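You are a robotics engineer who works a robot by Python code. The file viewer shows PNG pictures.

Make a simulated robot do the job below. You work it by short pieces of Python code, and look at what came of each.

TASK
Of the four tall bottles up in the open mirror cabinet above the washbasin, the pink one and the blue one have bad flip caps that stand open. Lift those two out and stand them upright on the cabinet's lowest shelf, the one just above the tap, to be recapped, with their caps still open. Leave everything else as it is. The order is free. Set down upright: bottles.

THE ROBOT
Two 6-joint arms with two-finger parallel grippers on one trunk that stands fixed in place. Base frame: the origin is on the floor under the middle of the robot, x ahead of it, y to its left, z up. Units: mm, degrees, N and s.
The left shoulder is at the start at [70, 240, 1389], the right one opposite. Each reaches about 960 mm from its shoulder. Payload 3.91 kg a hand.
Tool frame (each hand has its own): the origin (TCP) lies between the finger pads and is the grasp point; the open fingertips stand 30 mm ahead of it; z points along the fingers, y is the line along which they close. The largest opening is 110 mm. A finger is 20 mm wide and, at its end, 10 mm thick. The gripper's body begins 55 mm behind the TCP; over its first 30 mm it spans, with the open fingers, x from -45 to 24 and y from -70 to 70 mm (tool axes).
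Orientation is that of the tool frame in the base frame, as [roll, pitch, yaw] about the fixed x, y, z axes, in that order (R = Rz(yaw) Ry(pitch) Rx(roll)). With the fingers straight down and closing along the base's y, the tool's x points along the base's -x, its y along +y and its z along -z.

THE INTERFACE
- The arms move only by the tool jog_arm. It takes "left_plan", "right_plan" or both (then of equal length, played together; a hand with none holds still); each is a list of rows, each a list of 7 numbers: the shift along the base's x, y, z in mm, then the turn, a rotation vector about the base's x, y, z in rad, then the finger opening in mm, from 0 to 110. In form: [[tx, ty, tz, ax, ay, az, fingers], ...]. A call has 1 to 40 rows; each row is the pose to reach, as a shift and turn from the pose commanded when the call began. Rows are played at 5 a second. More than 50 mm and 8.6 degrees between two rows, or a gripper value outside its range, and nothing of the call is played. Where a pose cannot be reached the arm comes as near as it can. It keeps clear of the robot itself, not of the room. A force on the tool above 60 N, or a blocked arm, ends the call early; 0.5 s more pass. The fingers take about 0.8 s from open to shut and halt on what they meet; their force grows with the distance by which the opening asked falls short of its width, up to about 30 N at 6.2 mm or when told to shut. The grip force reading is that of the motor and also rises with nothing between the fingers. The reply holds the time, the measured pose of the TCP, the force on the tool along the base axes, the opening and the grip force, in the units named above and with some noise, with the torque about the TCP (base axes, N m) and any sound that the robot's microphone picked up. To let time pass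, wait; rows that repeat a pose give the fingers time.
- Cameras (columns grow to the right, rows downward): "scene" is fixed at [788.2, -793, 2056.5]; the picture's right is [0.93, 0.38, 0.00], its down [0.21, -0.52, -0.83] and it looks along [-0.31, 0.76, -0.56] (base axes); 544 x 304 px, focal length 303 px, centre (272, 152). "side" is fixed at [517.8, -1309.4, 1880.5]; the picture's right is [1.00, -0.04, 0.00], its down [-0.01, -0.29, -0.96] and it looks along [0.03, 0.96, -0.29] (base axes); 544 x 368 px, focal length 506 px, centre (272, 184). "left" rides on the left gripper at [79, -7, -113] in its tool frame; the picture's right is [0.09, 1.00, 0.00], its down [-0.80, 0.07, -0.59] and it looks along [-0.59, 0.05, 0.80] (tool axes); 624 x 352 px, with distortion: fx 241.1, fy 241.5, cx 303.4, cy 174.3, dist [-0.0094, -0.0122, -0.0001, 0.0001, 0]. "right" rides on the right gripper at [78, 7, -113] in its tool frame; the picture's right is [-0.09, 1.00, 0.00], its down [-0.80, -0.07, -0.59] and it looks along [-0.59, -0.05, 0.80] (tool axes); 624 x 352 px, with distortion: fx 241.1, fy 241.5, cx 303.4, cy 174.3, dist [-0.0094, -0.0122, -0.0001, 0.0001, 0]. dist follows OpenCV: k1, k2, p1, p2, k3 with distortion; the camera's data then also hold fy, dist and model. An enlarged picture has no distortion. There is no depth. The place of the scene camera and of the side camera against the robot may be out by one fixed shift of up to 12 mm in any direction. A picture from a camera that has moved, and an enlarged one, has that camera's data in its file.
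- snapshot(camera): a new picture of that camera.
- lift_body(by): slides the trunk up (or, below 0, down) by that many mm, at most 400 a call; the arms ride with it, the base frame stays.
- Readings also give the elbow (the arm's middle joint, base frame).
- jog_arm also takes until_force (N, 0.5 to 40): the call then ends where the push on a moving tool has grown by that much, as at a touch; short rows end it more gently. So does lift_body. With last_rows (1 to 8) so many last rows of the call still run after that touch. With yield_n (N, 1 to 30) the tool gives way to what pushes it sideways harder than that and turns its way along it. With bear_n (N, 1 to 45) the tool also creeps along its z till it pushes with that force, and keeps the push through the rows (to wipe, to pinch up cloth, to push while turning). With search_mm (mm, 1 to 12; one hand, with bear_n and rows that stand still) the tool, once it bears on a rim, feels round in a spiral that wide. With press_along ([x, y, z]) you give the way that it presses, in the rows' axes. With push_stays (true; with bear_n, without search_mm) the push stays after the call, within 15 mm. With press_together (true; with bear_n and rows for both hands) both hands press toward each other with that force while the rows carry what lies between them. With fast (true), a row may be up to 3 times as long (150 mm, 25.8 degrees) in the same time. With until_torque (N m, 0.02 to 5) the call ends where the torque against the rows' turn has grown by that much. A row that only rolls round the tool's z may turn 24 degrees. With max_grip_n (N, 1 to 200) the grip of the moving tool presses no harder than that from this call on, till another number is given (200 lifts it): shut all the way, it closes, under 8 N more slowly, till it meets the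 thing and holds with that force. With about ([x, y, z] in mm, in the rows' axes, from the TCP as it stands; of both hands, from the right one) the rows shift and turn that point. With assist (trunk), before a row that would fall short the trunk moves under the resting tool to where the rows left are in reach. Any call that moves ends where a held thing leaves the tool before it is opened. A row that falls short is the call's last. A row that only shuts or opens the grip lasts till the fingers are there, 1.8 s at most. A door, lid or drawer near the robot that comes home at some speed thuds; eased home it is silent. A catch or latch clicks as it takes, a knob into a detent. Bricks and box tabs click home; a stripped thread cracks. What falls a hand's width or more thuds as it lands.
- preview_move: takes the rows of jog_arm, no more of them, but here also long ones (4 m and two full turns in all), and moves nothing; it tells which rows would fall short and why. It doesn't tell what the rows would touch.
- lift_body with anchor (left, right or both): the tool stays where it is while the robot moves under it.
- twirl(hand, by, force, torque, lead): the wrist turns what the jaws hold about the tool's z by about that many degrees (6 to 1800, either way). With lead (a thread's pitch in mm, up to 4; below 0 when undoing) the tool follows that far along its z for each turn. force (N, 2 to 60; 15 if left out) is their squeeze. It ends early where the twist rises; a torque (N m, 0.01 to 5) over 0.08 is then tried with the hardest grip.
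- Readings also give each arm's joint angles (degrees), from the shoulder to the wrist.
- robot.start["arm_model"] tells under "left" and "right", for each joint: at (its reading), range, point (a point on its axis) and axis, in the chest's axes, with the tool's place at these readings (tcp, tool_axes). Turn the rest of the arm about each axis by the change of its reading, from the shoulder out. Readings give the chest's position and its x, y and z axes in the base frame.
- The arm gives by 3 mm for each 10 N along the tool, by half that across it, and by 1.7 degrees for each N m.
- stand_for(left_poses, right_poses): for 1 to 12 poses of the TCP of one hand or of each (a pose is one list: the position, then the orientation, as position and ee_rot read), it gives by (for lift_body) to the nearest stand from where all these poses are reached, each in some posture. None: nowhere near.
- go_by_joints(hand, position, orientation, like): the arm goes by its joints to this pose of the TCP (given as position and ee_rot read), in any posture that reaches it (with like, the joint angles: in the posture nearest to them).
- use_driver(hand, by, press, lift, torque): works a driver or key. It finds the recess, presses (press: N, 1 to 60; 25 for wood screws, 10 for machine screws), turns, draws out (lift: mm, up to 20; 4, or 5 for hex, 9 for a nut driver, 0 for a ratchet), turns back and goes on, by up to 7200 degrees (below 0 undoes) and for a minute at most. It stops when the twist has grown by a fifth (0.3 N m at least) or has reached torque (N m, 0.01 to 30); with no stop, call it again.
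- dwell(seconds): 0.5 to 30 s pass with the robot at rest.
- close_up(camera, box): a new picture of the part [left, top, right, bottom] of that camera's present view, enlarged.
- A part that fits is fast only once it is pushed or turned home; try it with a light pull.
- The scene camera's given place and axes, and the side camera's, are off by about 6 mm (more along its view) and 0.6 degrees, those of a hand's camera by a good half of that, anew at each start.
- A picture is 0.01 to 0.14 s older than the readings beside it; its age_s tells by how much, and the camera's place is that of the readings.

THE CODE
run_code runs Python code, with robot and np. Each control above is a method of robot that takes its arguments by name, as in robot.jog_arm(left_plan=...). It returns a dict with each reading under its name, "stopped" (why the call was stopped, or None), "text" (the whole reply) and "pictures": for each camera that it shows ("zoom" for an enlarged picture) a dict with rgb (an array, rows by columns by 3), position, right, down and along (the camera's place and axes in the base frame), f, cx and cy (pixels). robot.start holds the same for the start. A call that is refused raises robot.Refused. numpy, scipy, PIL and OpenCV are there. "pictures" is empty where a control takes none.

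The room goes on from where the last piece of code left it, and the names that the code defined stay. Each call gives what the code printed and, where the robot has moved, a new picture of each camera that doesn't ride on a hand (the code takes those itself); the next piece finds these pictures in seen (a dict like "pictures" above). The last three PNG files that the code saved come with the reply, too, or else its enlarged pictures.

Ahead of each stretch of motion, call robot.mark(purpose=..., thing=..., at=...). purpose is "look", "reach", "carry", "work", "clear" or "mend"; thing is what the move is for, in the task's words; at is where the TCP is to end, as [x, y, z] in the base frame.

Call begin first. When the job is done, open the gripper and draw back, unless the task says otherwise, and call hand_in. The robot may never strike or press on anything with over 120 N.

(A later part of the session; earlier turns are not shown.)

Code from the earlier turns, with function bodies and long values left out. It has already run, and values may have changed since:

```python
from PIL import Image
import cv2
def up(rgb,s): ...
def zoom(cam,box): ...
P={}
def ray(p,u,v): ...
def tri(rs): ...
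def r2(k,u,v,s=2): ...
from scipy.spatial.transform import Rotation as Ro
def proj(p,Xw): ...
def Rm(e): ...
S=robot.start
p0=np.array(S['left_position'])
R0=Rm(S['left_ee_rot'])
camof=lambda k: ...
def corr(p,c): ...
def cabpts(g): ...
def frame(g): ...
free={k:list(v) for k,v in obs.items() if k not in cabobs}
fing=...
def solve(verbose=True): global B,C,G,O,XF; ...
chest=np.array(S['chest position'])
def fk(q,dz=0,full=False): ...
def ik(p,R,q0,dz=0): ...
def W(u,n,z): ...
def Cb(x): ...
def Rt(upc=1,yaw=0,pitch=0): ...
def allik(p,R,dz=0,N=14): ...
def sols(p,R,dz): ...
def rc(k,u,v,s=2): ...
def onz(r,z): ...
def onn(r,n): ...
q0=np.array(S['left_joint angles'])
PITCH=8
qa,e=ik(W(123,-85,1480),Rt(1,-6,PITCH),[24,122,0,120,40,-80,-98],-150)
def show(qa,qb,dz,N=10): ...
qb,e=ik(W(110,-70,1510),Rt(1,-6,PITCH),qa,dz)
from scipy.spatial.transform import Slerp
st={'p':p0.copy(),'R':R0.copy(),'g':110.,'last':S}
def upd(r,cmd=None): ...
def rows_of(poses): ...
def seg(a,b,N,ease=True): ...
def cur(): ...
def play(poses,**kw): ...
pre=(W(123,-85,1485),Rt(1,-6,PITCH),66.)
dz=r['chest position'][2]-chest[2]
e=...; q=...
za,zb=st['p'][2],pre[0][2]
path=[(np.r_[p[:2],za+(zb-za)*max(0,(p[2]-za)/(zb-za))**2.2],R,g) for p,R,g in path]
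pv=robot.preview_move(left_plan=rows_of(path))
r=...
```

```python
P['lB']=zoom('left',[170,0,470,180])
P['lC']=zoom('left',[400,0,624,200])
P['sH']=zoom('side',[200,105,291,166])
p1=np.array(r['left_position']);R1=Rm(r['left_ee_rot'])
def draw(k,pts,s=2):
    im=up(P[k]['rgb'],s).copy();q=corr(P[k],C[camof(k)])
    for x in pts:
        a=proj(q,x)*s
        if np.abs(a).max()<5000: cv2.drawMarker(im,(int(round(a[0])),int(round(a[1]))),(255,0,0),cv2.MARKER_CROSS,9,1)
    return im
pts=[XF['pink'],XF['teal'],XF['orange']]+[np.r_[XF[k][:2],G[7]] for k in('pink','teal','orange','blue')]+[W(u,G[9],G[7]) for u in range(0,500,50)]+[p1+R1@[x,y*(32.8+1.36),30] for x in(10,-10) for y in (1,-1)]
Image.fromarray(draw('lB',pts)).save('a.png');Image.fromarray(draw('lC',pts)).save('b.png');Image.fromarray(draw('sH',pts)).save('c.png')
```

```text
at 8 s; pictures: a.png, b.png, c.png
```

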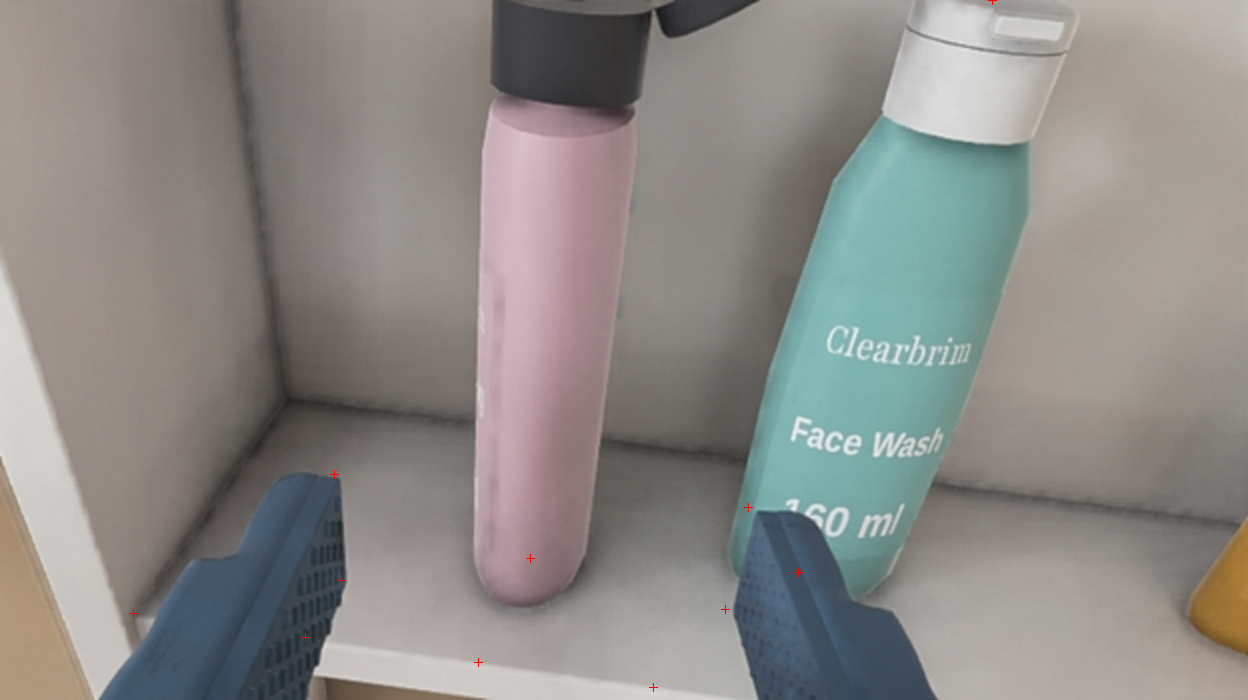

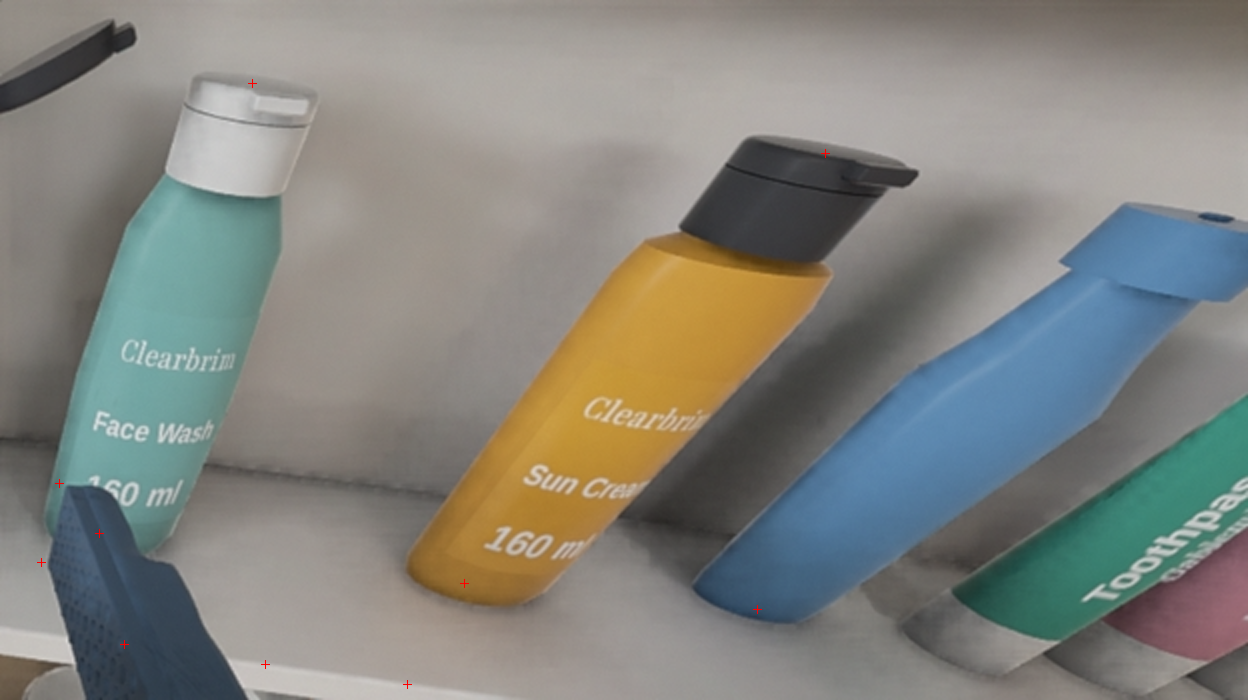

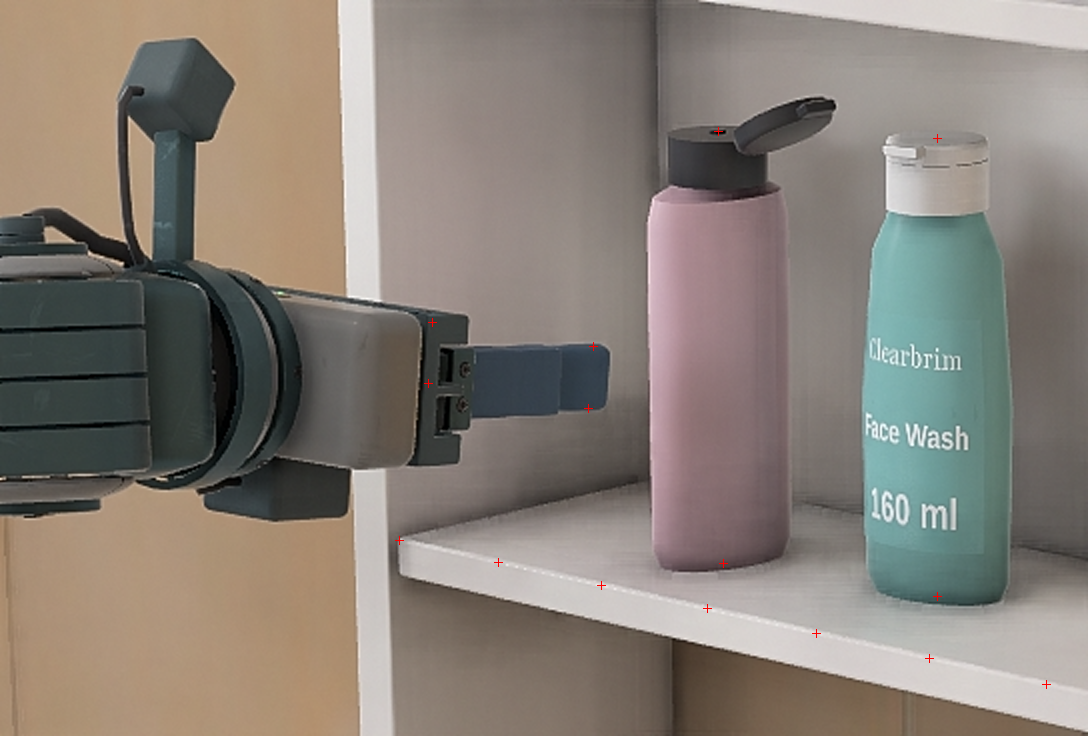

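```python
free['teal'].append(('lC',252,83));free['orange'].append(('lC',825,152));free['blue'].append(('lC',1215,217));free['pinktip'].append(('lC',133,33))
ex=32.8-55
fing+=[('lB',340,476,p1,R1,10,-1,ex),('lB',346,583,p1,R1,-10,-1,ex),('lB',757,511,p1,R1,10,1,ex),('lB',734,612,p1,R1,-10,1,ex)]
solve()
def tang(name,lst):
    c=Cb(XF[name])[:2]
    for k,u,v in lst:
        o,d=rc(k,u,v);o=Cb(o);d=B.T@d;h=d[:2]/np.linalg.norm(d[:2]);nr=np.array([h[1],-h[0]])
        t=(c-o[:2])@h/np.linalg.norm(d[:2])
        print(name,k,(u,v),'view az %.1f'%np.degrees(np.arctan2(h[0],h[1])),'offset %.1f'%((o[:2]-c)@nr),'h %.0f'%(o[2]+t*d[2]-G[7]))
tang('pink',[('lB',477,400),('lB',604,400),('lB',482,200),('lB',631,200),('lB',492,50),('lB',646,50),('sH',650,380),('sH',790,380),('sH',668,160),('sH',767,165),('cA',329,330),('cA',448,340)])
tang('blue',[('sB',293,240),('sB',434,245),('sB',295,360),('sB',424,360),('sB',296,470),('sB',416,470),('sB',321,135),('sB',412,130),('cB',417,180),('cB',404,265),('lC',920,367),('lC',1101,416),('lC',800,476),('lC',930,530),('lC',1090,236)])
```

```text
R_bbo cD [-1.5  0.1]
cup lA [0.1 2. ]
{'side': array([-3.74, 10.31, -2.57, -0.09, -0.11,  0.2 ]), 'scene': array([ 4.02,  4.12, -9.52,  0.05, -0.34,  0.18]), 'left': array([ 2.55,  0.06,  4.39, -0.27, -0.22,  0.11]), 'right': array([-1.18,  0.79, -0.02,  0.01, -0.07,  0.61])} [ 419.98  741.01   44.99 1179.15  742.86  139.27   17.43 1396.08 1609.86    4.01   12.29] [ 1.5  -0.27] 30.01880769552895
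pink [ 534.9  703.5 1544.4] [ 107.8   54.8 1544.4]
pinktip [ 572.8  669.1 1558.8] [ 158.9   57.3 1558.8]
blue [ 810.7  465.9 1544.4] [ 470.8   81.8 1544.4]
teal [ 605.8  650.9 1550. ] [ 195.1   67.7 1550. ]
orange [ 713.9  543.7 1550.3] [ 347.3   68.4 1550.3]
tp_l [ 834.5  422.9 1517.7] [ 518.    68.2 1517.7]
tp_r [ 863.8  387.2 1518. ] [ 564.    63.7 1518. ]
cup [ 621.2  629.8 1281.2] [ 220.9   63.7 1281.2]
disp [ 688.6  576.8 1313.7] [ 306.1   73.9 1313.7]
shampoo [ 839.9  405.5 1268.3] [ 534.1   59.8 1268.3]
lotion [ 857.2  365.2 1268.8] [ 574.9   43.6 1268.8]
soap_pump [ 550.9  694.9 1079.1] [ 125.2   60.  1079.1]
pink lB (477, 400) view az -9.5 offset -19.0 h 55
pink lB (604, 400) view az -1.0 offset 16.4 h 58
pink lB (482, 200) view az -9.5 offset -18.9 h 107
pink lB (631, 200) view az -0.9 offset 16.7 h 110
pink lB (492, 50) view az -9.1 offset -17.5 h 137
pink lB (646, 50) view az -1.1 offset 15.7 h 140
pink sH (650, 380) view az -45.1 offset -23.9 h 64
pink sH (790, 380) view az -43.7 offset 23.6 h 63
pink sH (668, 160) view az -44.9 offset -16.8 h 139
pink sH (767, 165) view az -43.9 offset 16.4 h 137
pink cA (329, 330) view az -55.8 offset -25.2 h 60
pink cA (448, 340) view az -53.9 offset 25.7 h 60
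blue sB (293, 240) view az -36.4 offset -26.0 h 95
blue sB (434, 245) view az -34.8 offset 24.8 h 95
blue sB (295, 360) view az -36.3 offset -23.9 h 51
blue sB (424, 360) view az -34.8 offset 22.8 h 52
blue sB (296, 470) view az -36.3 offset -22.3 h 9
blue sB (416, 470) view az -34.9 offset 21.4 h 10
blue sB (321, 135) view az -36.1 offset -17.1 h 134
blue sB (412, 130) view az -35.1 offset 15.4 h 136
blue cB (417, 180) view az -45.4 offset -24.0 h 92
blue cB (404, 265) view az -45.3 offset -21.0 h 42
blue lC (920, 367) view az 49.7 offset -20.2 h 96
blue lC (1101, 416) view az 55.1 offset 20.6 h 98
blue lC (800, 476) view az 49.8 offset -19.8 h 51
blue lC (930, 530) view az 54.8 offset 18.1 h 51
blue lC (1090, 236) view az 50.2 offset -16.3 h 139
at 8 s; pictures: none, as the robot has not moved
```

```python
gp=(W(107.4,51,1465),Rt(1,-3,PITCH),60.)
robot.mark(purpose='reach',thing='pink bottle',at=[float(v) for v in gp[0]])
path=seg(cur(),gp,9)
pv=robot.preview_move(left_plan=rows_of(path));print(pv['text'])
if 'every row' in pv['text']:
    r=play(path)
    P['l2']=robot.snapshot(camera='left')['pictures']['left']
    Image.fromarray(up(P['l2']['rgb'],2)).save('a.png')
```

```text
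every row is in reach
stopped: None | tcp [ 105.9   51.7 1464.5] rot [-178.7, -81.9, 46.8] F [-0.9, -0.4, 0.3] T [0.0, 0.0, -0.01] grip 59.8 0.0 q [11.7, 119.2, 0.0, 99.5, 44.6, -58.2, -103.5] chest [1.8, -0.8, 1239.3]
at 11 s; pictures: scene, side, a.png
```

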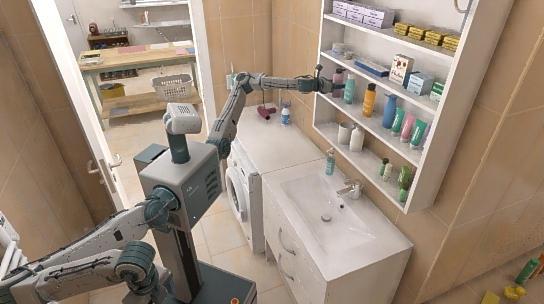

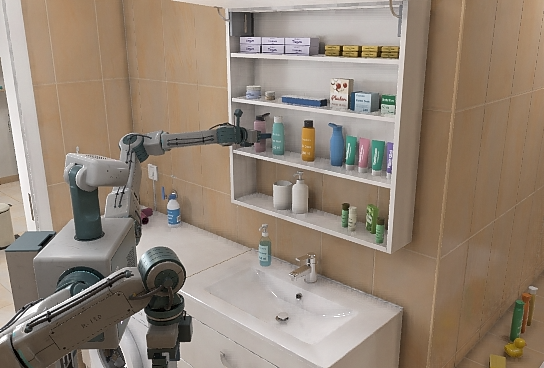

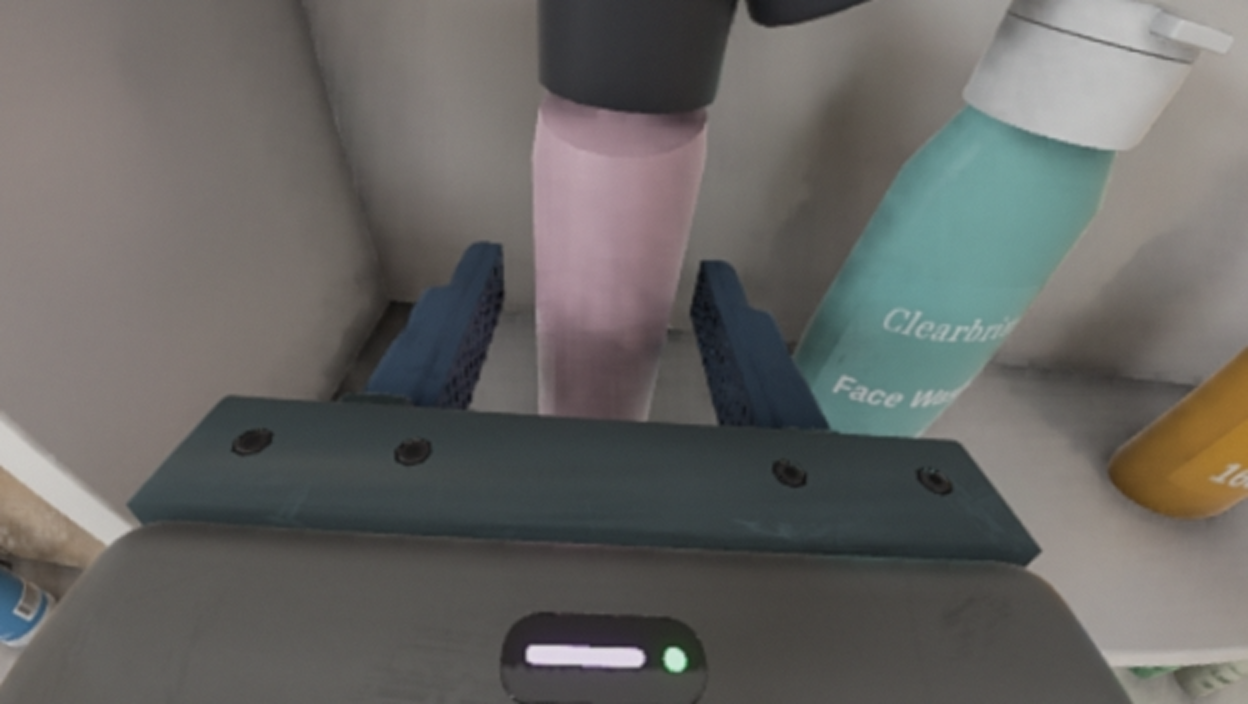

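```python
tang('pink',[('l2',538,350),('l2',662,350)])
r=play([(st['p'],st['R'],0.)],max_grip_n=7.5)
print(r['text'])
grasp_pink=(np.array(r['left_position']),Rm(r['left_ee_rot']))
P['l3']=robot.snapshot(camera='left')['pictures']['left']
Image.fromarray(up(P['l3']['rgb'],2)).save('a.png')
P['sI']=zoom('side',[215,100,306,161]);Image.fromarray(draw('sI',[XF['pink'],XF['pinktip']])).save('b.png')
```

```text
pink l2 (538, 350) view az -10.8 offset -18.2 h 60
pink l2 (662, 350) view az 9.7 offset 17.4 h 65
stopped: None | tcp [ 106.2   51.4 1464.6] rot [-179.5, -81.9, 47.5] F [0.8, -0.1, 0.7] T [0.02, -0.03, 0.0] grip 34.7 9.0 q [11.8, 119.2, 0.0, 99.6, 44.7, -58.2, -103.5] chest [1.4, 0.2, 1239.8]
clock: 13.0
left_position: [531.4, 702.2, 1464.6]
left_ee_rot: [-179.5, -81.9, 47.5]
left_ft_force: [0.8, -0.1, 0.7]
left_mean force: [0.24, -0.01, -0.06]
left_torque: [0.02, -0.03, 0.0]
left_grip_width: 34.7
left_finger_force: 9.0
left_joint angles: [11.8, 119.2, 0.0, 99.6, 44.7, -58.2, -103.5]
left_elbow: [49.8, 599.6, 1439.3]
right_position: [353.1, -530.2, 1289.6]
right_ee_rot: [-180.0, -0.1, 180.0]
right_ft_force: [0.3, 0.4, 0.7]
right_mean force: [-0.08, -0.08, 0.09]
right_torque: [0.02, 0.04, 0.02]
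right_grip_width: 110.1
right_finger_force: 0.1
right_joint angles: [29.2, 104.2, 0.0, 111.3, 114.0, -112.2, 22.3]
right_elbow: [37.1, -635.2, 1335.6]
left joints allow a turn about the tool's z of: [70.0, -270.0]
trunk travel left (down, up): [-734.0, 206.0]
chest position: [1.4, 0.2, 1239.8]
chest axes: [[1.0, -0.0001, -0.0016], [0.0001, 1.0, 0.0001], [0.0016, -0.0001, 1.0]]
at 13 s; pictures: scene, side, a.png, b.png
```

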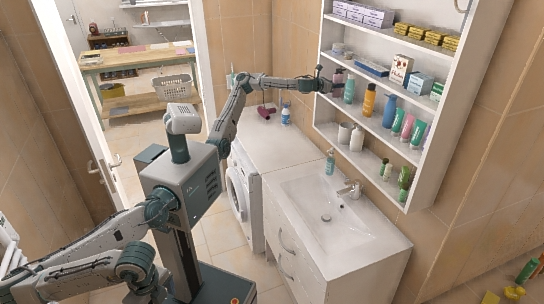

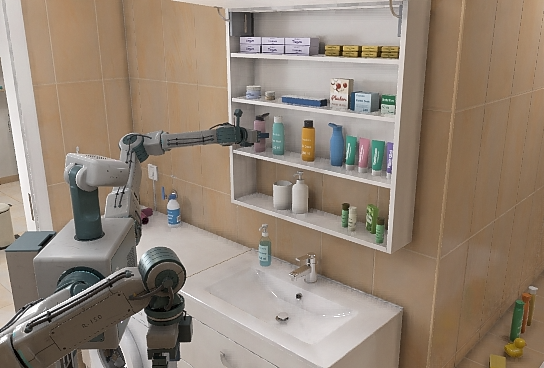

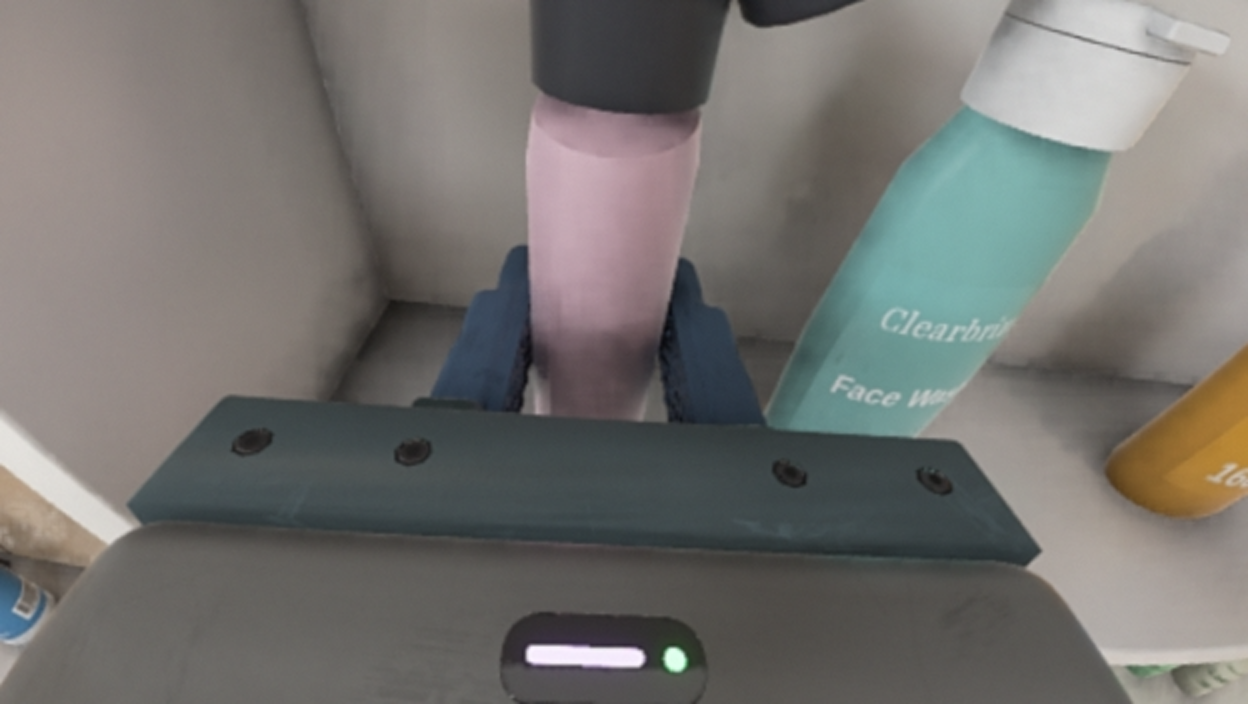

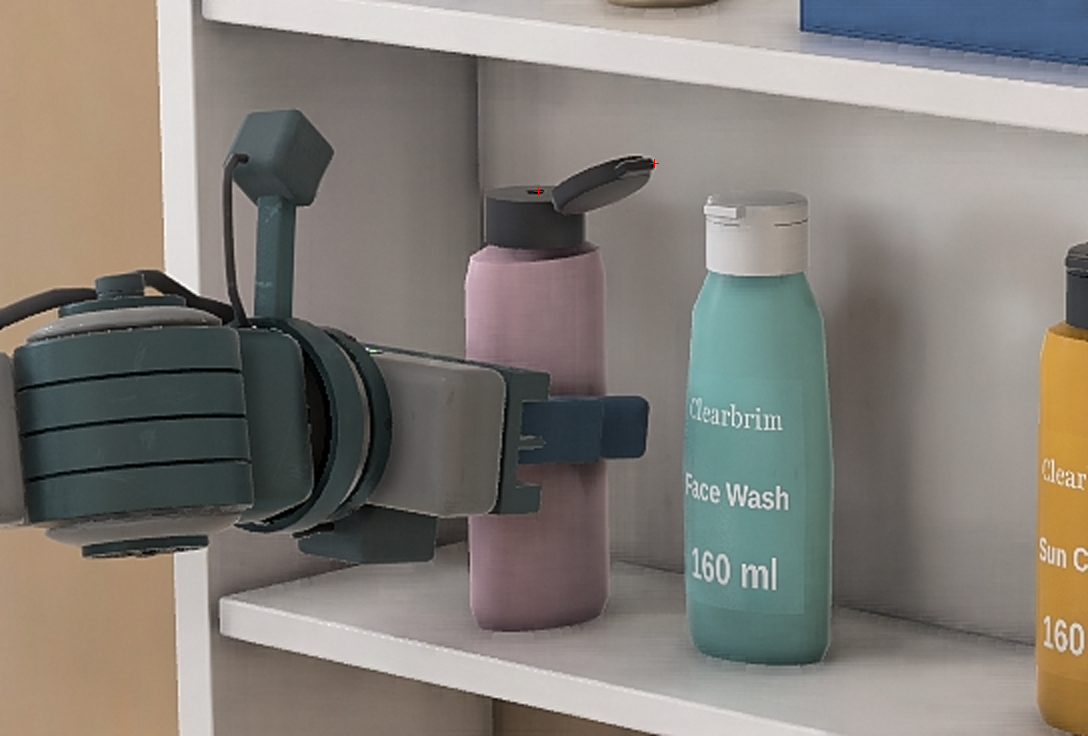

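```python
Rg=st['R']
robot.mark(purpose='carry',thing='pink bottle',at=[float(v) for v in W(103,62,1248)])
wp=[(107.4,51,1469),(107.4,49,1475),(107.6,42,1479),(108,28,1480),(109,8,1480),(110,-14,1480),(111,-35,1480),(112,-52,1480),(112,-62,1480),(112,-65,1480)]
path=[(W(*w),Rg,0.) for w in wp]
q=np.array(r['left_joint angles'])
for p,R,g in path:
    q,e=ik(p,R,q,-150)
print(q,e)
pv=robot.preview_move(left_plan=rows_of(path));print(pv['text'])
if 'every row' in pv['text']:
    r=play(path)
    P['l4']=robot.snapshot(camera='left')['pictures']['left']
    Image.fromarray(up(P['l4']['rgb'],2)).save('a.png')
    def carried(x,g,r):
        return np.array(r['left_position'])+Rm(r['left_ee_rot'])@g[1].T@(x-g[0])
    pk=[XF['pink'],XF['pinktip'],np.r_[XF['pink'][:2],G[7]]]
    P['sJ']=zoom('side',[195,100,286,161]);Image.fromarray(draw('sJ',[carried(x,grasp_pink,r) for x in pk])).save('b.png')
```

```text
[  26.9  117.     0.   116.8   47.6  -74.8 -105.7] 1.1911325872394917e-11
every row is in reach
stopped: None | tcp [ 111.7  -62.4 1480. ] rot [-179.6, -81.8, 47.6] F [0.5, 0.2, -0.9] T [-0.02, 0.03, -0.01] grip 34.5 9.1 q [27.3, 117.2, 0.0, 116.7, 48.1, -74.9, -106.1] chest [1.2, 0.6, 1239.8]
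at 16 s; pictures: scene, side, a.png, b.png
```

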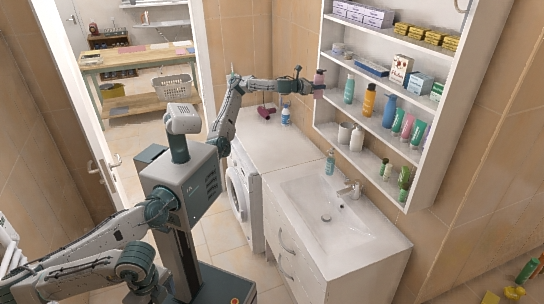

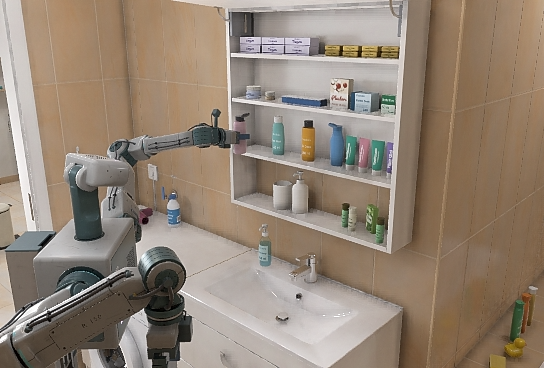

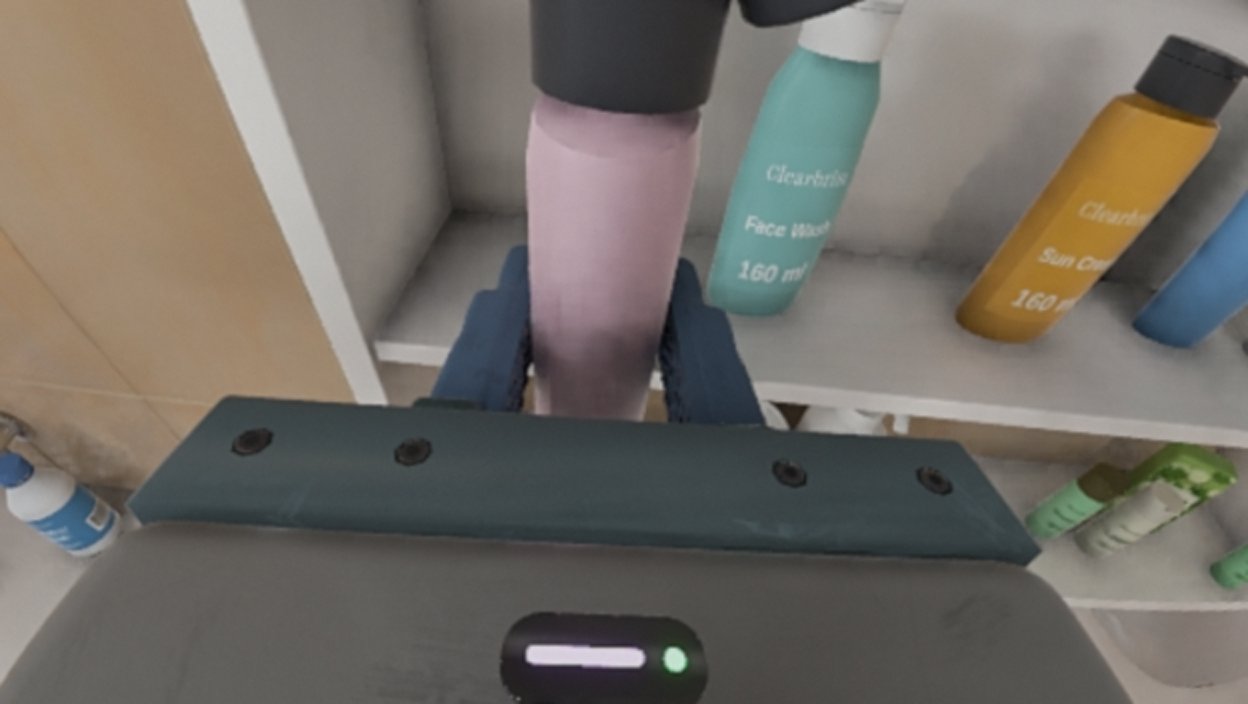

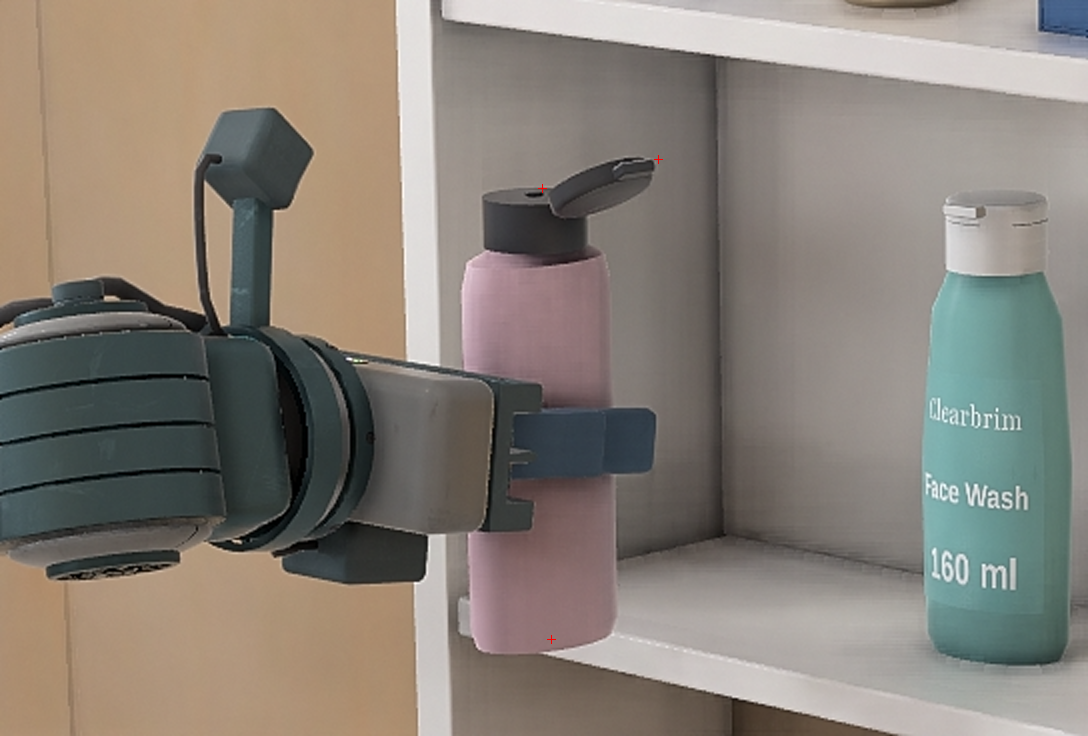

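```python
pc=st['p'].copy()
r=robot.lift_body(by=-216);upd(r,(pc+[0,0,-216],Rg))
P['l5']=robot.snapshot(camera='left')['pictures']['left']
edge=[W(u,0,G[3]) for u in range(0,600,50)]
Image.fromarray(draw('l5',edge)).save('a.png')
P['sK']=zoom('side',[200,145,320,226]);Image.fromarray(draw('sK',[carried(x,grasp_pink,r) for x in pk]+edge)).save('b.png')
```

```text
stopped: None | tcp [ 111.   -66.2 1264.9] rot [-179.7, -81.8, 47.5] F [0.3, 0.4, -1.9] T [0.01, 0.01, 0.01] grip 34.5 8.7 q [27.5, 117.2, 0.0, 116.7, 48.2, -74.8, -106.2] chest [0.7, 0.2, 1022.5]
at 19 s; pictures: scene, side, a.png, b.png
```

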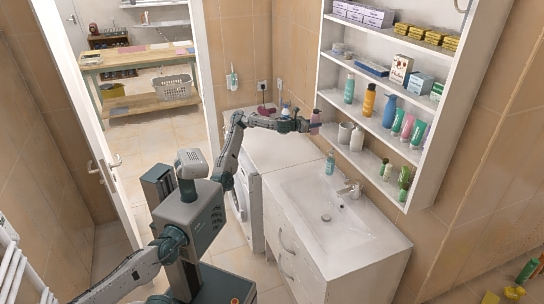

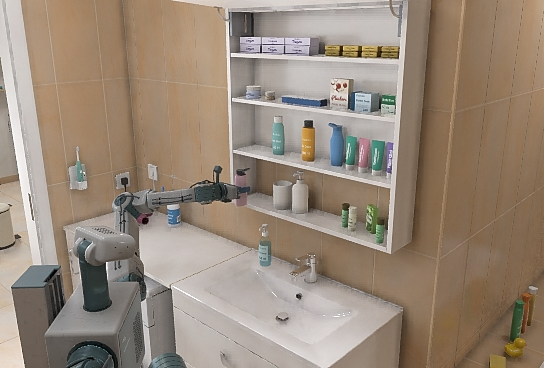

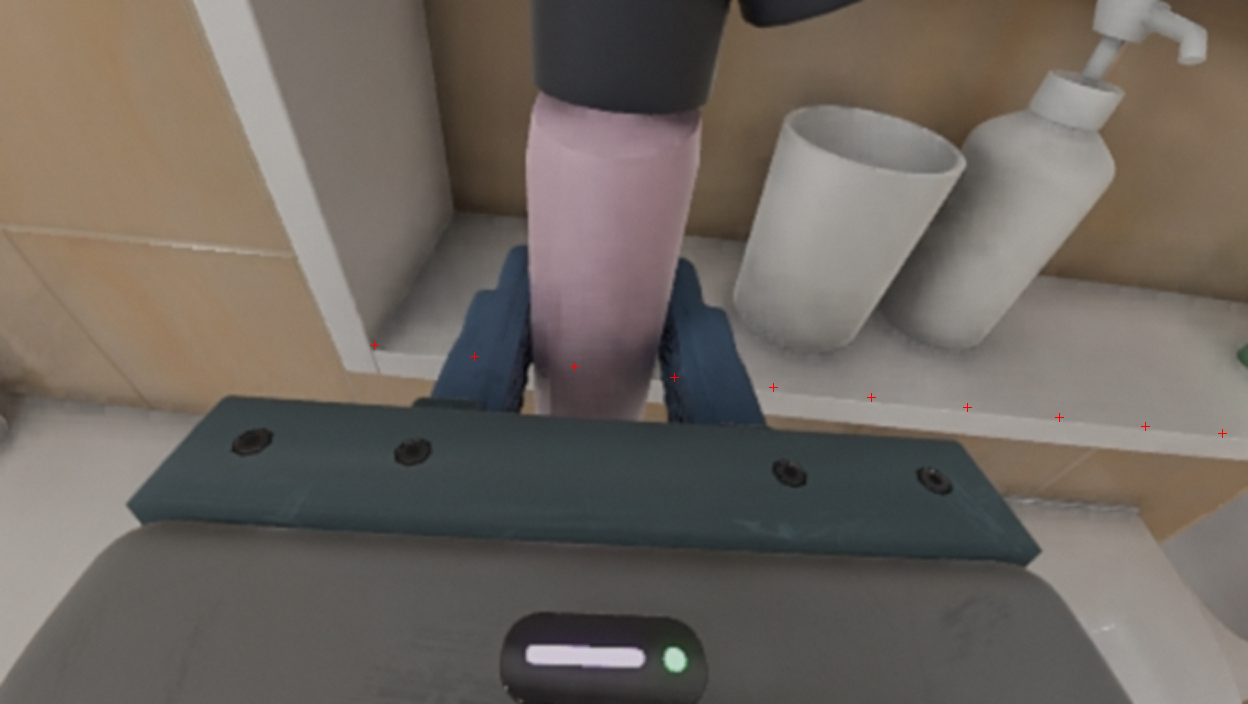

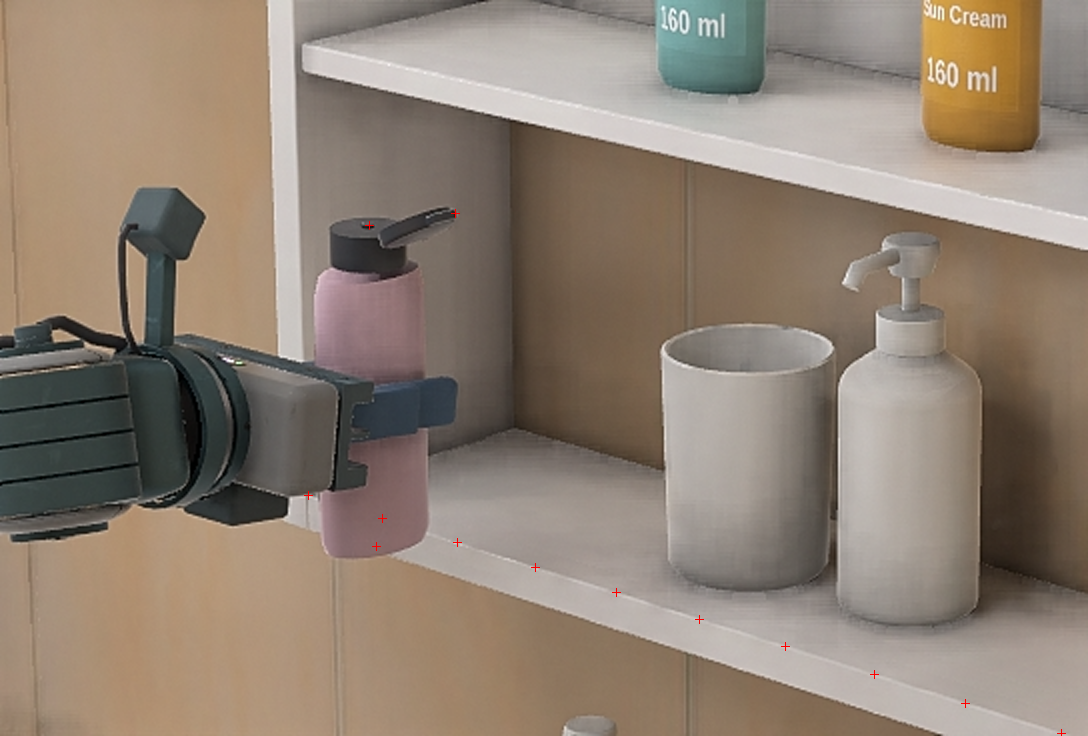

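```python
wp=[(111.5,-59,1264),(110,-44,1264),(108.5,-23,1264),(106.5,0,1264),(105,22,1263),(103.5,40,1262),(102.5,52,1259),(102,57,1255),(102,58,1252)]
path=[(W(*w),Rg,0.) for w in wp]
pv=robot.preview_move(left_plan=rows_of(path+[(W(102,58,1241),Rg,0.)]));print(pv['text'])
if 'every row' in pv['text']:
    r=play(path)
    if not r['stopped']:
        r=play([(W(102,58,1252-0.8*i),Rg,0.) for i in range(1,14)],until_force=2.5)
        print(r['text'])
    P['sK']=zoom('side',[220,155,320,223]);Image.fromarray(draw('sK',[carried(x,grasp_pink,r) for x in pk])).save('b.png')
```

```text
every row is in reach
stopped: None | tcp [ 100.6   58.1 1254.4] rot [-179.6, -81.8, 47.7] F [-0.3, 0.3, -3.1] T [0.0, -0.03, -0.01] grip 34.5 8.7 q [11.3, 119.6, 0.0, 97.8, 45.5, -56.9, -104.4] chest [2.0, -0.2, 1023.2]
stopped: stopped in row 9 (left hand): the force on the tool changed by as much as was asked; the commanded pose now lies on the row's line, as far along as the tool got | tcp [ 101.7   58.  1247.3] rot [-179.3, -81.7, 47.3] F [-0.3, -0.3, -1.9] T [-0.01, 0.01, -0.03] grip 34.5 9.2 q [11.4, 118.8, 0.0, 98.4, 44.6, -57.4, -104.1] chest [1.9, -0.3, 1023.2]
clock: 23.7
left_position: [532.9, 710.1, 1247.3]
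left_ee_rot: [-179.3, -81.7, 47.3]
left_ft_force: [-0.3, -0.3, -1.9]
left_torque: [-0.01, 0.01, -0.03]
left_grip_width: 34.5
left_finger_force: 9.2
left_joint angles: [11.4, 118.8, 0.0, 98.4, 44.6, -57.4, -104.1]
left_elbow: [49.5, 601.6, 1222.3]
right_position: [352.8, -529.0, 1073.3]
right_ee_rot: [-180.0, -0.1, 180.0]
right_ft_force: [0.9, -0.4, 0.1]
right_torque: [0.01, -0.01, 0.03]
right_grip_width: 110.1
right_finger_force: 0.0
right_joint angles: [29.1, 104.4, 0.0, 111.2, 114.1, -112.0, 22.2]
right_elbow: [38.8, -636.9, 1122.2]
left joints allow a turn about the tool's z of: [60.0, -270.0]
trunk travel left (down, up): [-519.0, 421.0]
chest position: [1.9, -0.3, 1023.2]
chest axes: [[1.0, 0.0, -0.0017], [0.0, 1.0, -0.0003], [0.0017, 0.0003, 1.0]]
stopped in row 9 (left hand): the force on the tool changed by as much as was asked; the commanded pose now lies on the row's line, as far along as the tool got
at 24 s; pictures: scene, side, b.png
```

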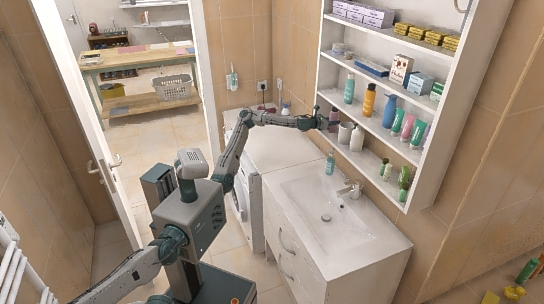

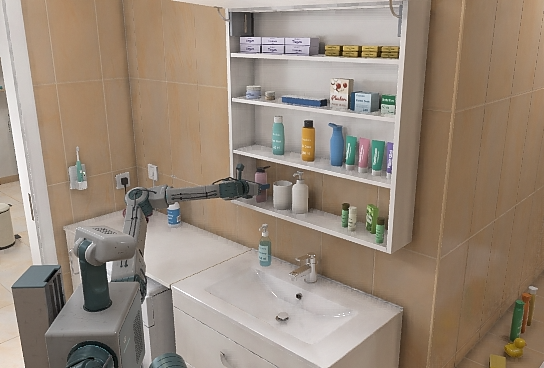

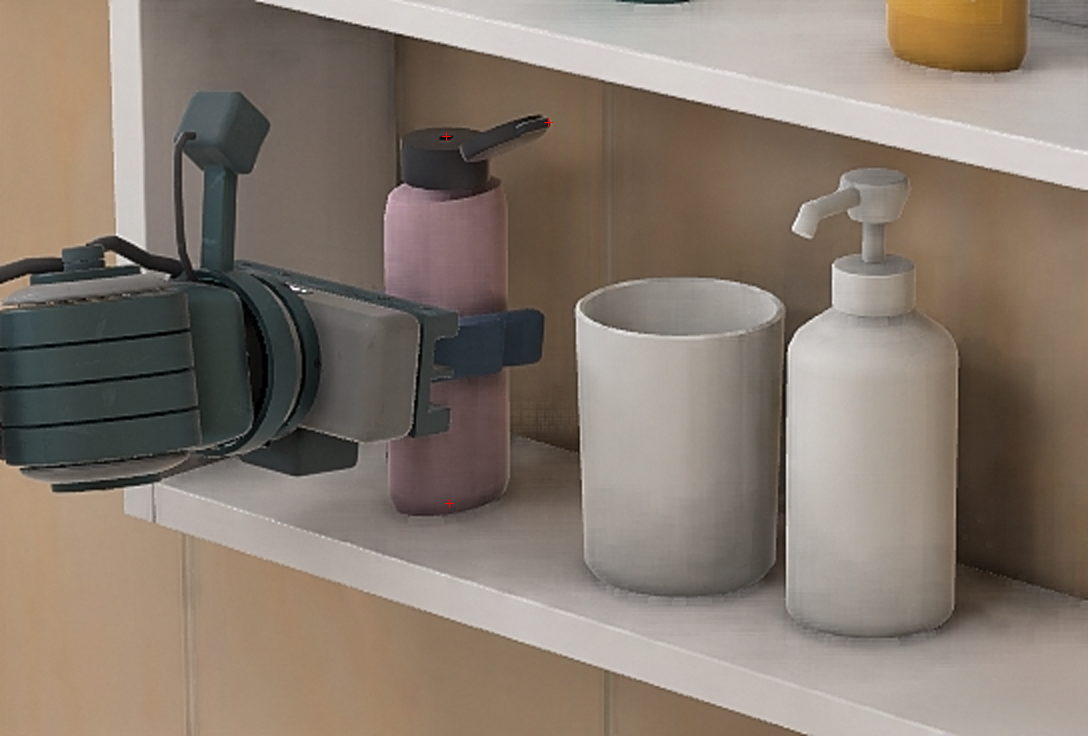

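```python
dz=-80
qs,e=ik(W(112,-80,1250+286),Rg,[27,117,0,117,48,-75,-106],dz);print(qs,e)
for end,yw in [((190,-85,1500),0),((240,-90,1490),5),((280,-90,1490),15),((330,-100,1490),20)]:
    qe,e=ik(W(*end),Rt(1,yw,PITCH),[50,50,0,120,0,-100,-145],dz);print(end,qe,e)
    show(qs,qe,dz,6)
    q=qe
    for p,R,g in seg((W(*end),Rt(1,yw,PITCH),0),(W(471,-55,1480),Rt(1,0,PITCH),0),4,False):
        q,e=ik(p,R,q,dz);print('   jog',Cb(p),q,round(e,1))
```

```text
[  30.2  112.6    0.   120.5   45.4  -79.8 -107.3] 5.232648364345721e-13
(190, -85, 1500) [  60.6   49.6    0.   123.4    3.9 -110.5 -157. ] 4.790613107731279e-13
[  30.2  112.6    0.   120.5   45.4  -79.8 -107.3] tcp [ 112.  -80. 1536.] maxn -47 wrist [ 122.  -267.9 1562.5] elbow [-204.3 -378.5 1456.3]
[  35.2  102.1    0.   120.9   38.5  -84.9 -115.6] tcp [ 104.6  -71.5 1525.6] maxn -38 wrist [ 114.8 -260.  1547.2] elbow [-199.9 -342.5 1391.8]
[  40.3   91.6    0.   121.4   31.6  -90.  -123.9] tcp [ 106.3  -65.5 1515.3] maxn -32 wrist [ 116.8 -254.4 1533.7] elbow [-177.2 -307.1 1331.8]
[  45.4   81.1    0.   121.9   24.6  -95.1 -132.1] tcp [ 116.6  -62.9 1506.6] maxn -30 wrist [ 127.  -251.9 1523.8] elbow [-137.5 -274.2 1279.8]
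[  50.5   70.6    0.   122.4   17.7 -100.3 -140.4] tcp [ 134.7  -64.6 1500.6] maxn -32 wrist [ 143.9 -253.5 1518.9] elbow [ -83.2 -245.8 1238.9]
[  55.6   60.1    0.   122.9   10.8 -105.4 -148.7] tcp [ 159.6  -71.6 1498.2] maxn -40 wrist [ 165.7 -260.3 1519.7] elbow [ -17.2 -224.  1211.1]
[  60.6   49.6    0.   123.4    3.9 -110.5 -157. ] tcp [ 190.  -85. 1500.] maxn -55 wrist [ 190.1 -273.1 1526.5] elbow [  56.8 -211.  1197.3]
   jog [ 260.2  -77.5 1495. ] [  63.5   31.     0.   119.2  -14.9 -107.5 -168.6] 0.0
   jog [ 330.5  -70.  1490. ] [  64.3   17.7    0.   113.2  -27.5 -100.2 -172. ] 3.5
   jog [ 400.7  -62.5 1485. ] [  65.5    7.     0.   105.3  -37.6  -92.6 -172. ] 0.5
   jog [ 471.  -55. 1480.] [  67.1   -0.5    0.    95.6  -45.1  -85.7 -167.9] 0.0
(240, -90, 1490) [  61.2   40.2    0.   123.5   -0.8 -109.4 -161.9] 6.108656083872046e-13
[  30.2  112.6    0.   120.5   45.4  -79.8 -107.3] tcp [ 112.  -80. 1536.] maxn -47 wrist [ 122.  -267.9 1562.5] elbow [-204.3 -378.5 1456.3]
[  35.3  100.5    0.   121.    37.7  -84.7 -116.4] tcp [ 108.9  -68.2 1520.3] maxn -36 wrist [ 116.3 -256.7 1542.2] elbow [-197.1 -336.5 1382.8]
[  40.5   88.4    0.   121.5   30.   -89.6 -125.5] tcp [ 117.3  -60.  1505.8] maxn -29 wrist [ 122.4 -249.  1524.5] elbow [-167.  -296.9 1314.7]
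[  45.7   76.4    0.   122.    22.3  -94.6 -134.6] tcp [ 136.3  -56.7 1494.2] maxn -26 wrist [ 138.7 -245.9 1511.7] elbow [-116.1 -262.  1257. ]
[  50.8   64.3    0.   122.5   14.6  -99.5 -143.7] tcp [ 164.3  -59.6 1487.2] maxn -29 wrist [ 162.9 -248.7 1505.6] elbow [ -48.  -234.9 1213.5]
[  56.    52.3    0.   123.     6.9 -104.4 -152.8] tcp [ 199.6  -70.3 1485.7] maxn -38 wrist [ 192.3 -258.9 1507.3] elbow [  32.7 -218.2 1186.5]
[  61.2   40.2    0.   123.5   -0.8 -109.4 -161.9] tcp [ 240.  -90. 1490.] maxn -55 wrist [ 223.7 -277.4 1516.5] elbow [ 120.7 -214.5 1176.8]
   jog [ 297.7  -81.2 1487.5] [  63.1   25.4    0.   118.6  -16.7 -105.2 -170.3] 0.0
   jog [ 355.5  -72.5 1485. ] [  63.9   14.7    0.   112.3  -27.8  -98.2 -172. ] 5.1
   jog [ 413.2  -63.7 1482.5] [  65.3    5.8    0.   104.7  -37.6  -91.7 -172. ] 0.0
   jog [ 471.  -55. 1480.] [  67.1   -0.5    0.    95.6  -45.1  -85.7 -167.9] 0.0
(280, -90, 1490) [  61.4   38.4    0.   122.3    7.2 -105.3 -161.5] 4.3424117282339887e-13
[  30.2  112.6    0.   120.5   45.4  -79.8 -107.3] tcp [ 112.  -80. 1536.] maxn -47 wrist [ 122.  -267.9 1562.5] elbow [-204.3 -378.5 1456.3]
[  35.4  100.2    0.   120.8   39.   -84.  -116.3] tcp [ 112.8  -66.9 1516.4] maxn -36 wrist [ 116.  -255.1 1541.9] elbow [-196.5 -335.4 1381. ]
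[  40.6   87.8    0.   121.1   32.7  -88.3 -125.4] tcp [ 126.7  -57.5 1498.8] maxn -26 wrist [ 122.5 -245.8 1523.7] elbow [-164.9 -295.  1311.5]
[  45.8   75.5    0.   121.4   26.3  -92.5 -134.4] tcp [ 152.6  -53.4 1485.8] maxn -19 wrist [ 139.9 -241.4 1510.5] elbow [-111.7 -259.9 1252.9]
[  51.    63.1    0.   121.7   20.   -96.8 -143.4] tcp [ 188.6  -56.3 1479.3] maxn -19 wrist [ 165.8 -243.2 1504.3] elbow [ -40.9 -233.1 1209.1]
[  56.2   50.8    0.   122.    13.6 -101.  -152.5] tcp [ 232.   -67.9 1480.6] maxn -27 wrist [ 197.5 -253.  1506.3] elbow [  42.7 -217.6 1182.6]
[  61.4   38.4    0.   122.3    7.2 -105.3 -161.5] tcp [ 280.  -90. 1490.] maxn -44 wrist [ 231.4 -271.8 1516.5] elbow [ 133.2 -216.  1174.1]
   jog [ 327.7  -81.2 1487.5] [  63.2   24.5    0.   117.7  -10.1 -103.  -169.8] 0.0
   jog [ 375.5  -72.5 1485. ] [  64.    14.3    0.   111.8  -23.3  -97.1 -172. ] 5.1
   jog [ 423.2  -63.8 1482.5] [  65.4    5.6    0.   104.4  -35.3  -91.1 -172. ] 0.9
   jog [ 471.  -55. 1480.] [  67.1   -0.5    0.    95.6  -45.1  -85.7 -167.9] 0.0
(330, -100, 1490) [  63.    29.1    0.   120.9    3.2 -104.4 -166.8] 7.195775781585004e-13
[  30.2  112.6    0.   120.5   45.4  -79.8 -107.3] tcp [ 112.  -80. 1536.] maxn -47 wrist [ 122.  -267.9 1562.5] elbow [-204.3 -378.5 1456.3]
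[  35.6   98.7    0.   120.5   38.4  -83.9 -117.2] tcp [ 115.7  -63.1 1512.4] maxn -33 wrist [ 116.6 -251.3 1538.4] elbow [-193.5 -329.9 1372. ]
[  41.1   84.7    0.   120.6   31.4  -88.  -127.1] tcp [ 135.6  -51.1 1491.5] maxn -18 wrist [ 126.7 -239.2 1517. ] elbow [-153.6 -285.7 1295.1]
[  46.6   70.8    0.   120.7   24.3  -92.1 -137. ] tcp [ 170.3  -46.4 1476.8] maxn -10 wrist [ 150.4 -233.6 1502.2] elbow [ -88.1 -249.8 1232.3]
[  52.1   56.9    0.   120.7   17.3  -96.2 -146.9] tcp [ 216.9  -51.3 1470.9] maxn -11 wrist [ 184.4 -236.8 1496.6] elbow [  -2.5 -226.  1188.5]
[  57.6   43.     0.   120.8   10.3 -100.3 -156.8] tcp [ 271.7  -68.5 1475.3] maxn -23 wrist [ 224.5 -250.7 1501.4] elbow [  95.6 -218.2 1166.3]
[  63.    29.1    0.   120.9    3.2 -104.4 -166.8] tcp [ 330. -100. 1490.] maxn -50 wrist [ 265.7 -276.8 1516.5] elbow [ 198.  -229.2 1165.6]
   jog [ 365.2  -88.8 1487.5] [  63.8   18.9    0.   116.3  -11.6 -101.1 -172. ] 1.0
   jog [ 400.5  -77.5 1485. ] [  64.2   11.3    0.   110.5  -23.5  -95.4 -172. ] 8.9
   jog [ 435.7  -66.2 1482.5] [  65.5    4.3    0.   103.6  -35.4  -90.2 -172. ] 1.5
   jog [ 471.  -55. 1480.] [  67.1   -0.5    0.    95.6  -45.1  -85.7 -167.9] 0.0
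at 24 s; pictures: none, as the robot has not moved
```

```python
back=(W(113,-88,1256),Rg,62.)
robot.mark(purpose='clear',thing='pink bottle',at=[float(v) for v in back[0]])
st['R']=Rg
a=(st['p']+[0,0,-0.5],Rg,62.)
pv=robot.preview_move(left_plan=rows_of([a]+seg(a,back,7)));print(pv['text'])
r=play([(st['p'],Rg,62.)])
P['l6']=robot.snapshot(camera='left')['pictures']['left']
Image.fromarray(up(P['l6']['rgb'],2)).save('a.png')
if r['left_grip_width']>58 and 'every row' in pv['text']:
    r=play(seg(cur(),back,7))
    P['l7']=robot.snapshot(camera='left')['pictures']['left']
    Image.fromarray(up(P['l7']['rgb'],2)).save('b.png')
P['sK']=zoom('side',[220,155,320,223]);Image.fromarray(draw('sK',[])).save('c.png')
```

```text
every row is in reach
stopped: None | tcp [ 101.6   58.8 1247.5] rot [-179.1, -81.8, 47.1] F [0.2, -0.9, 0.5] T [0.02, -0.01, -0.01] grip 61.7 0.1 q [11.5, 118.6, 0.0, 98.4, 44.6, -57.5, -104.3] chest [1.7, -0.5, 1023.3]
stopped: None | tcp [ 114.   -86.9 1255.7] rot [-179.0, -81.8, 47.1] F [-0.1, -0.5, 0.1] T [-0.03, -0.02, 0.0] grip 61.7 0.1 q [30.1, 115.7, 0.0, 120.8, 48.0, -78.9, -106.0] chest [1.5, -0.7, 1023.2]
at 26 s; pictures: scene, side, a.png, b.png, c.png
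```

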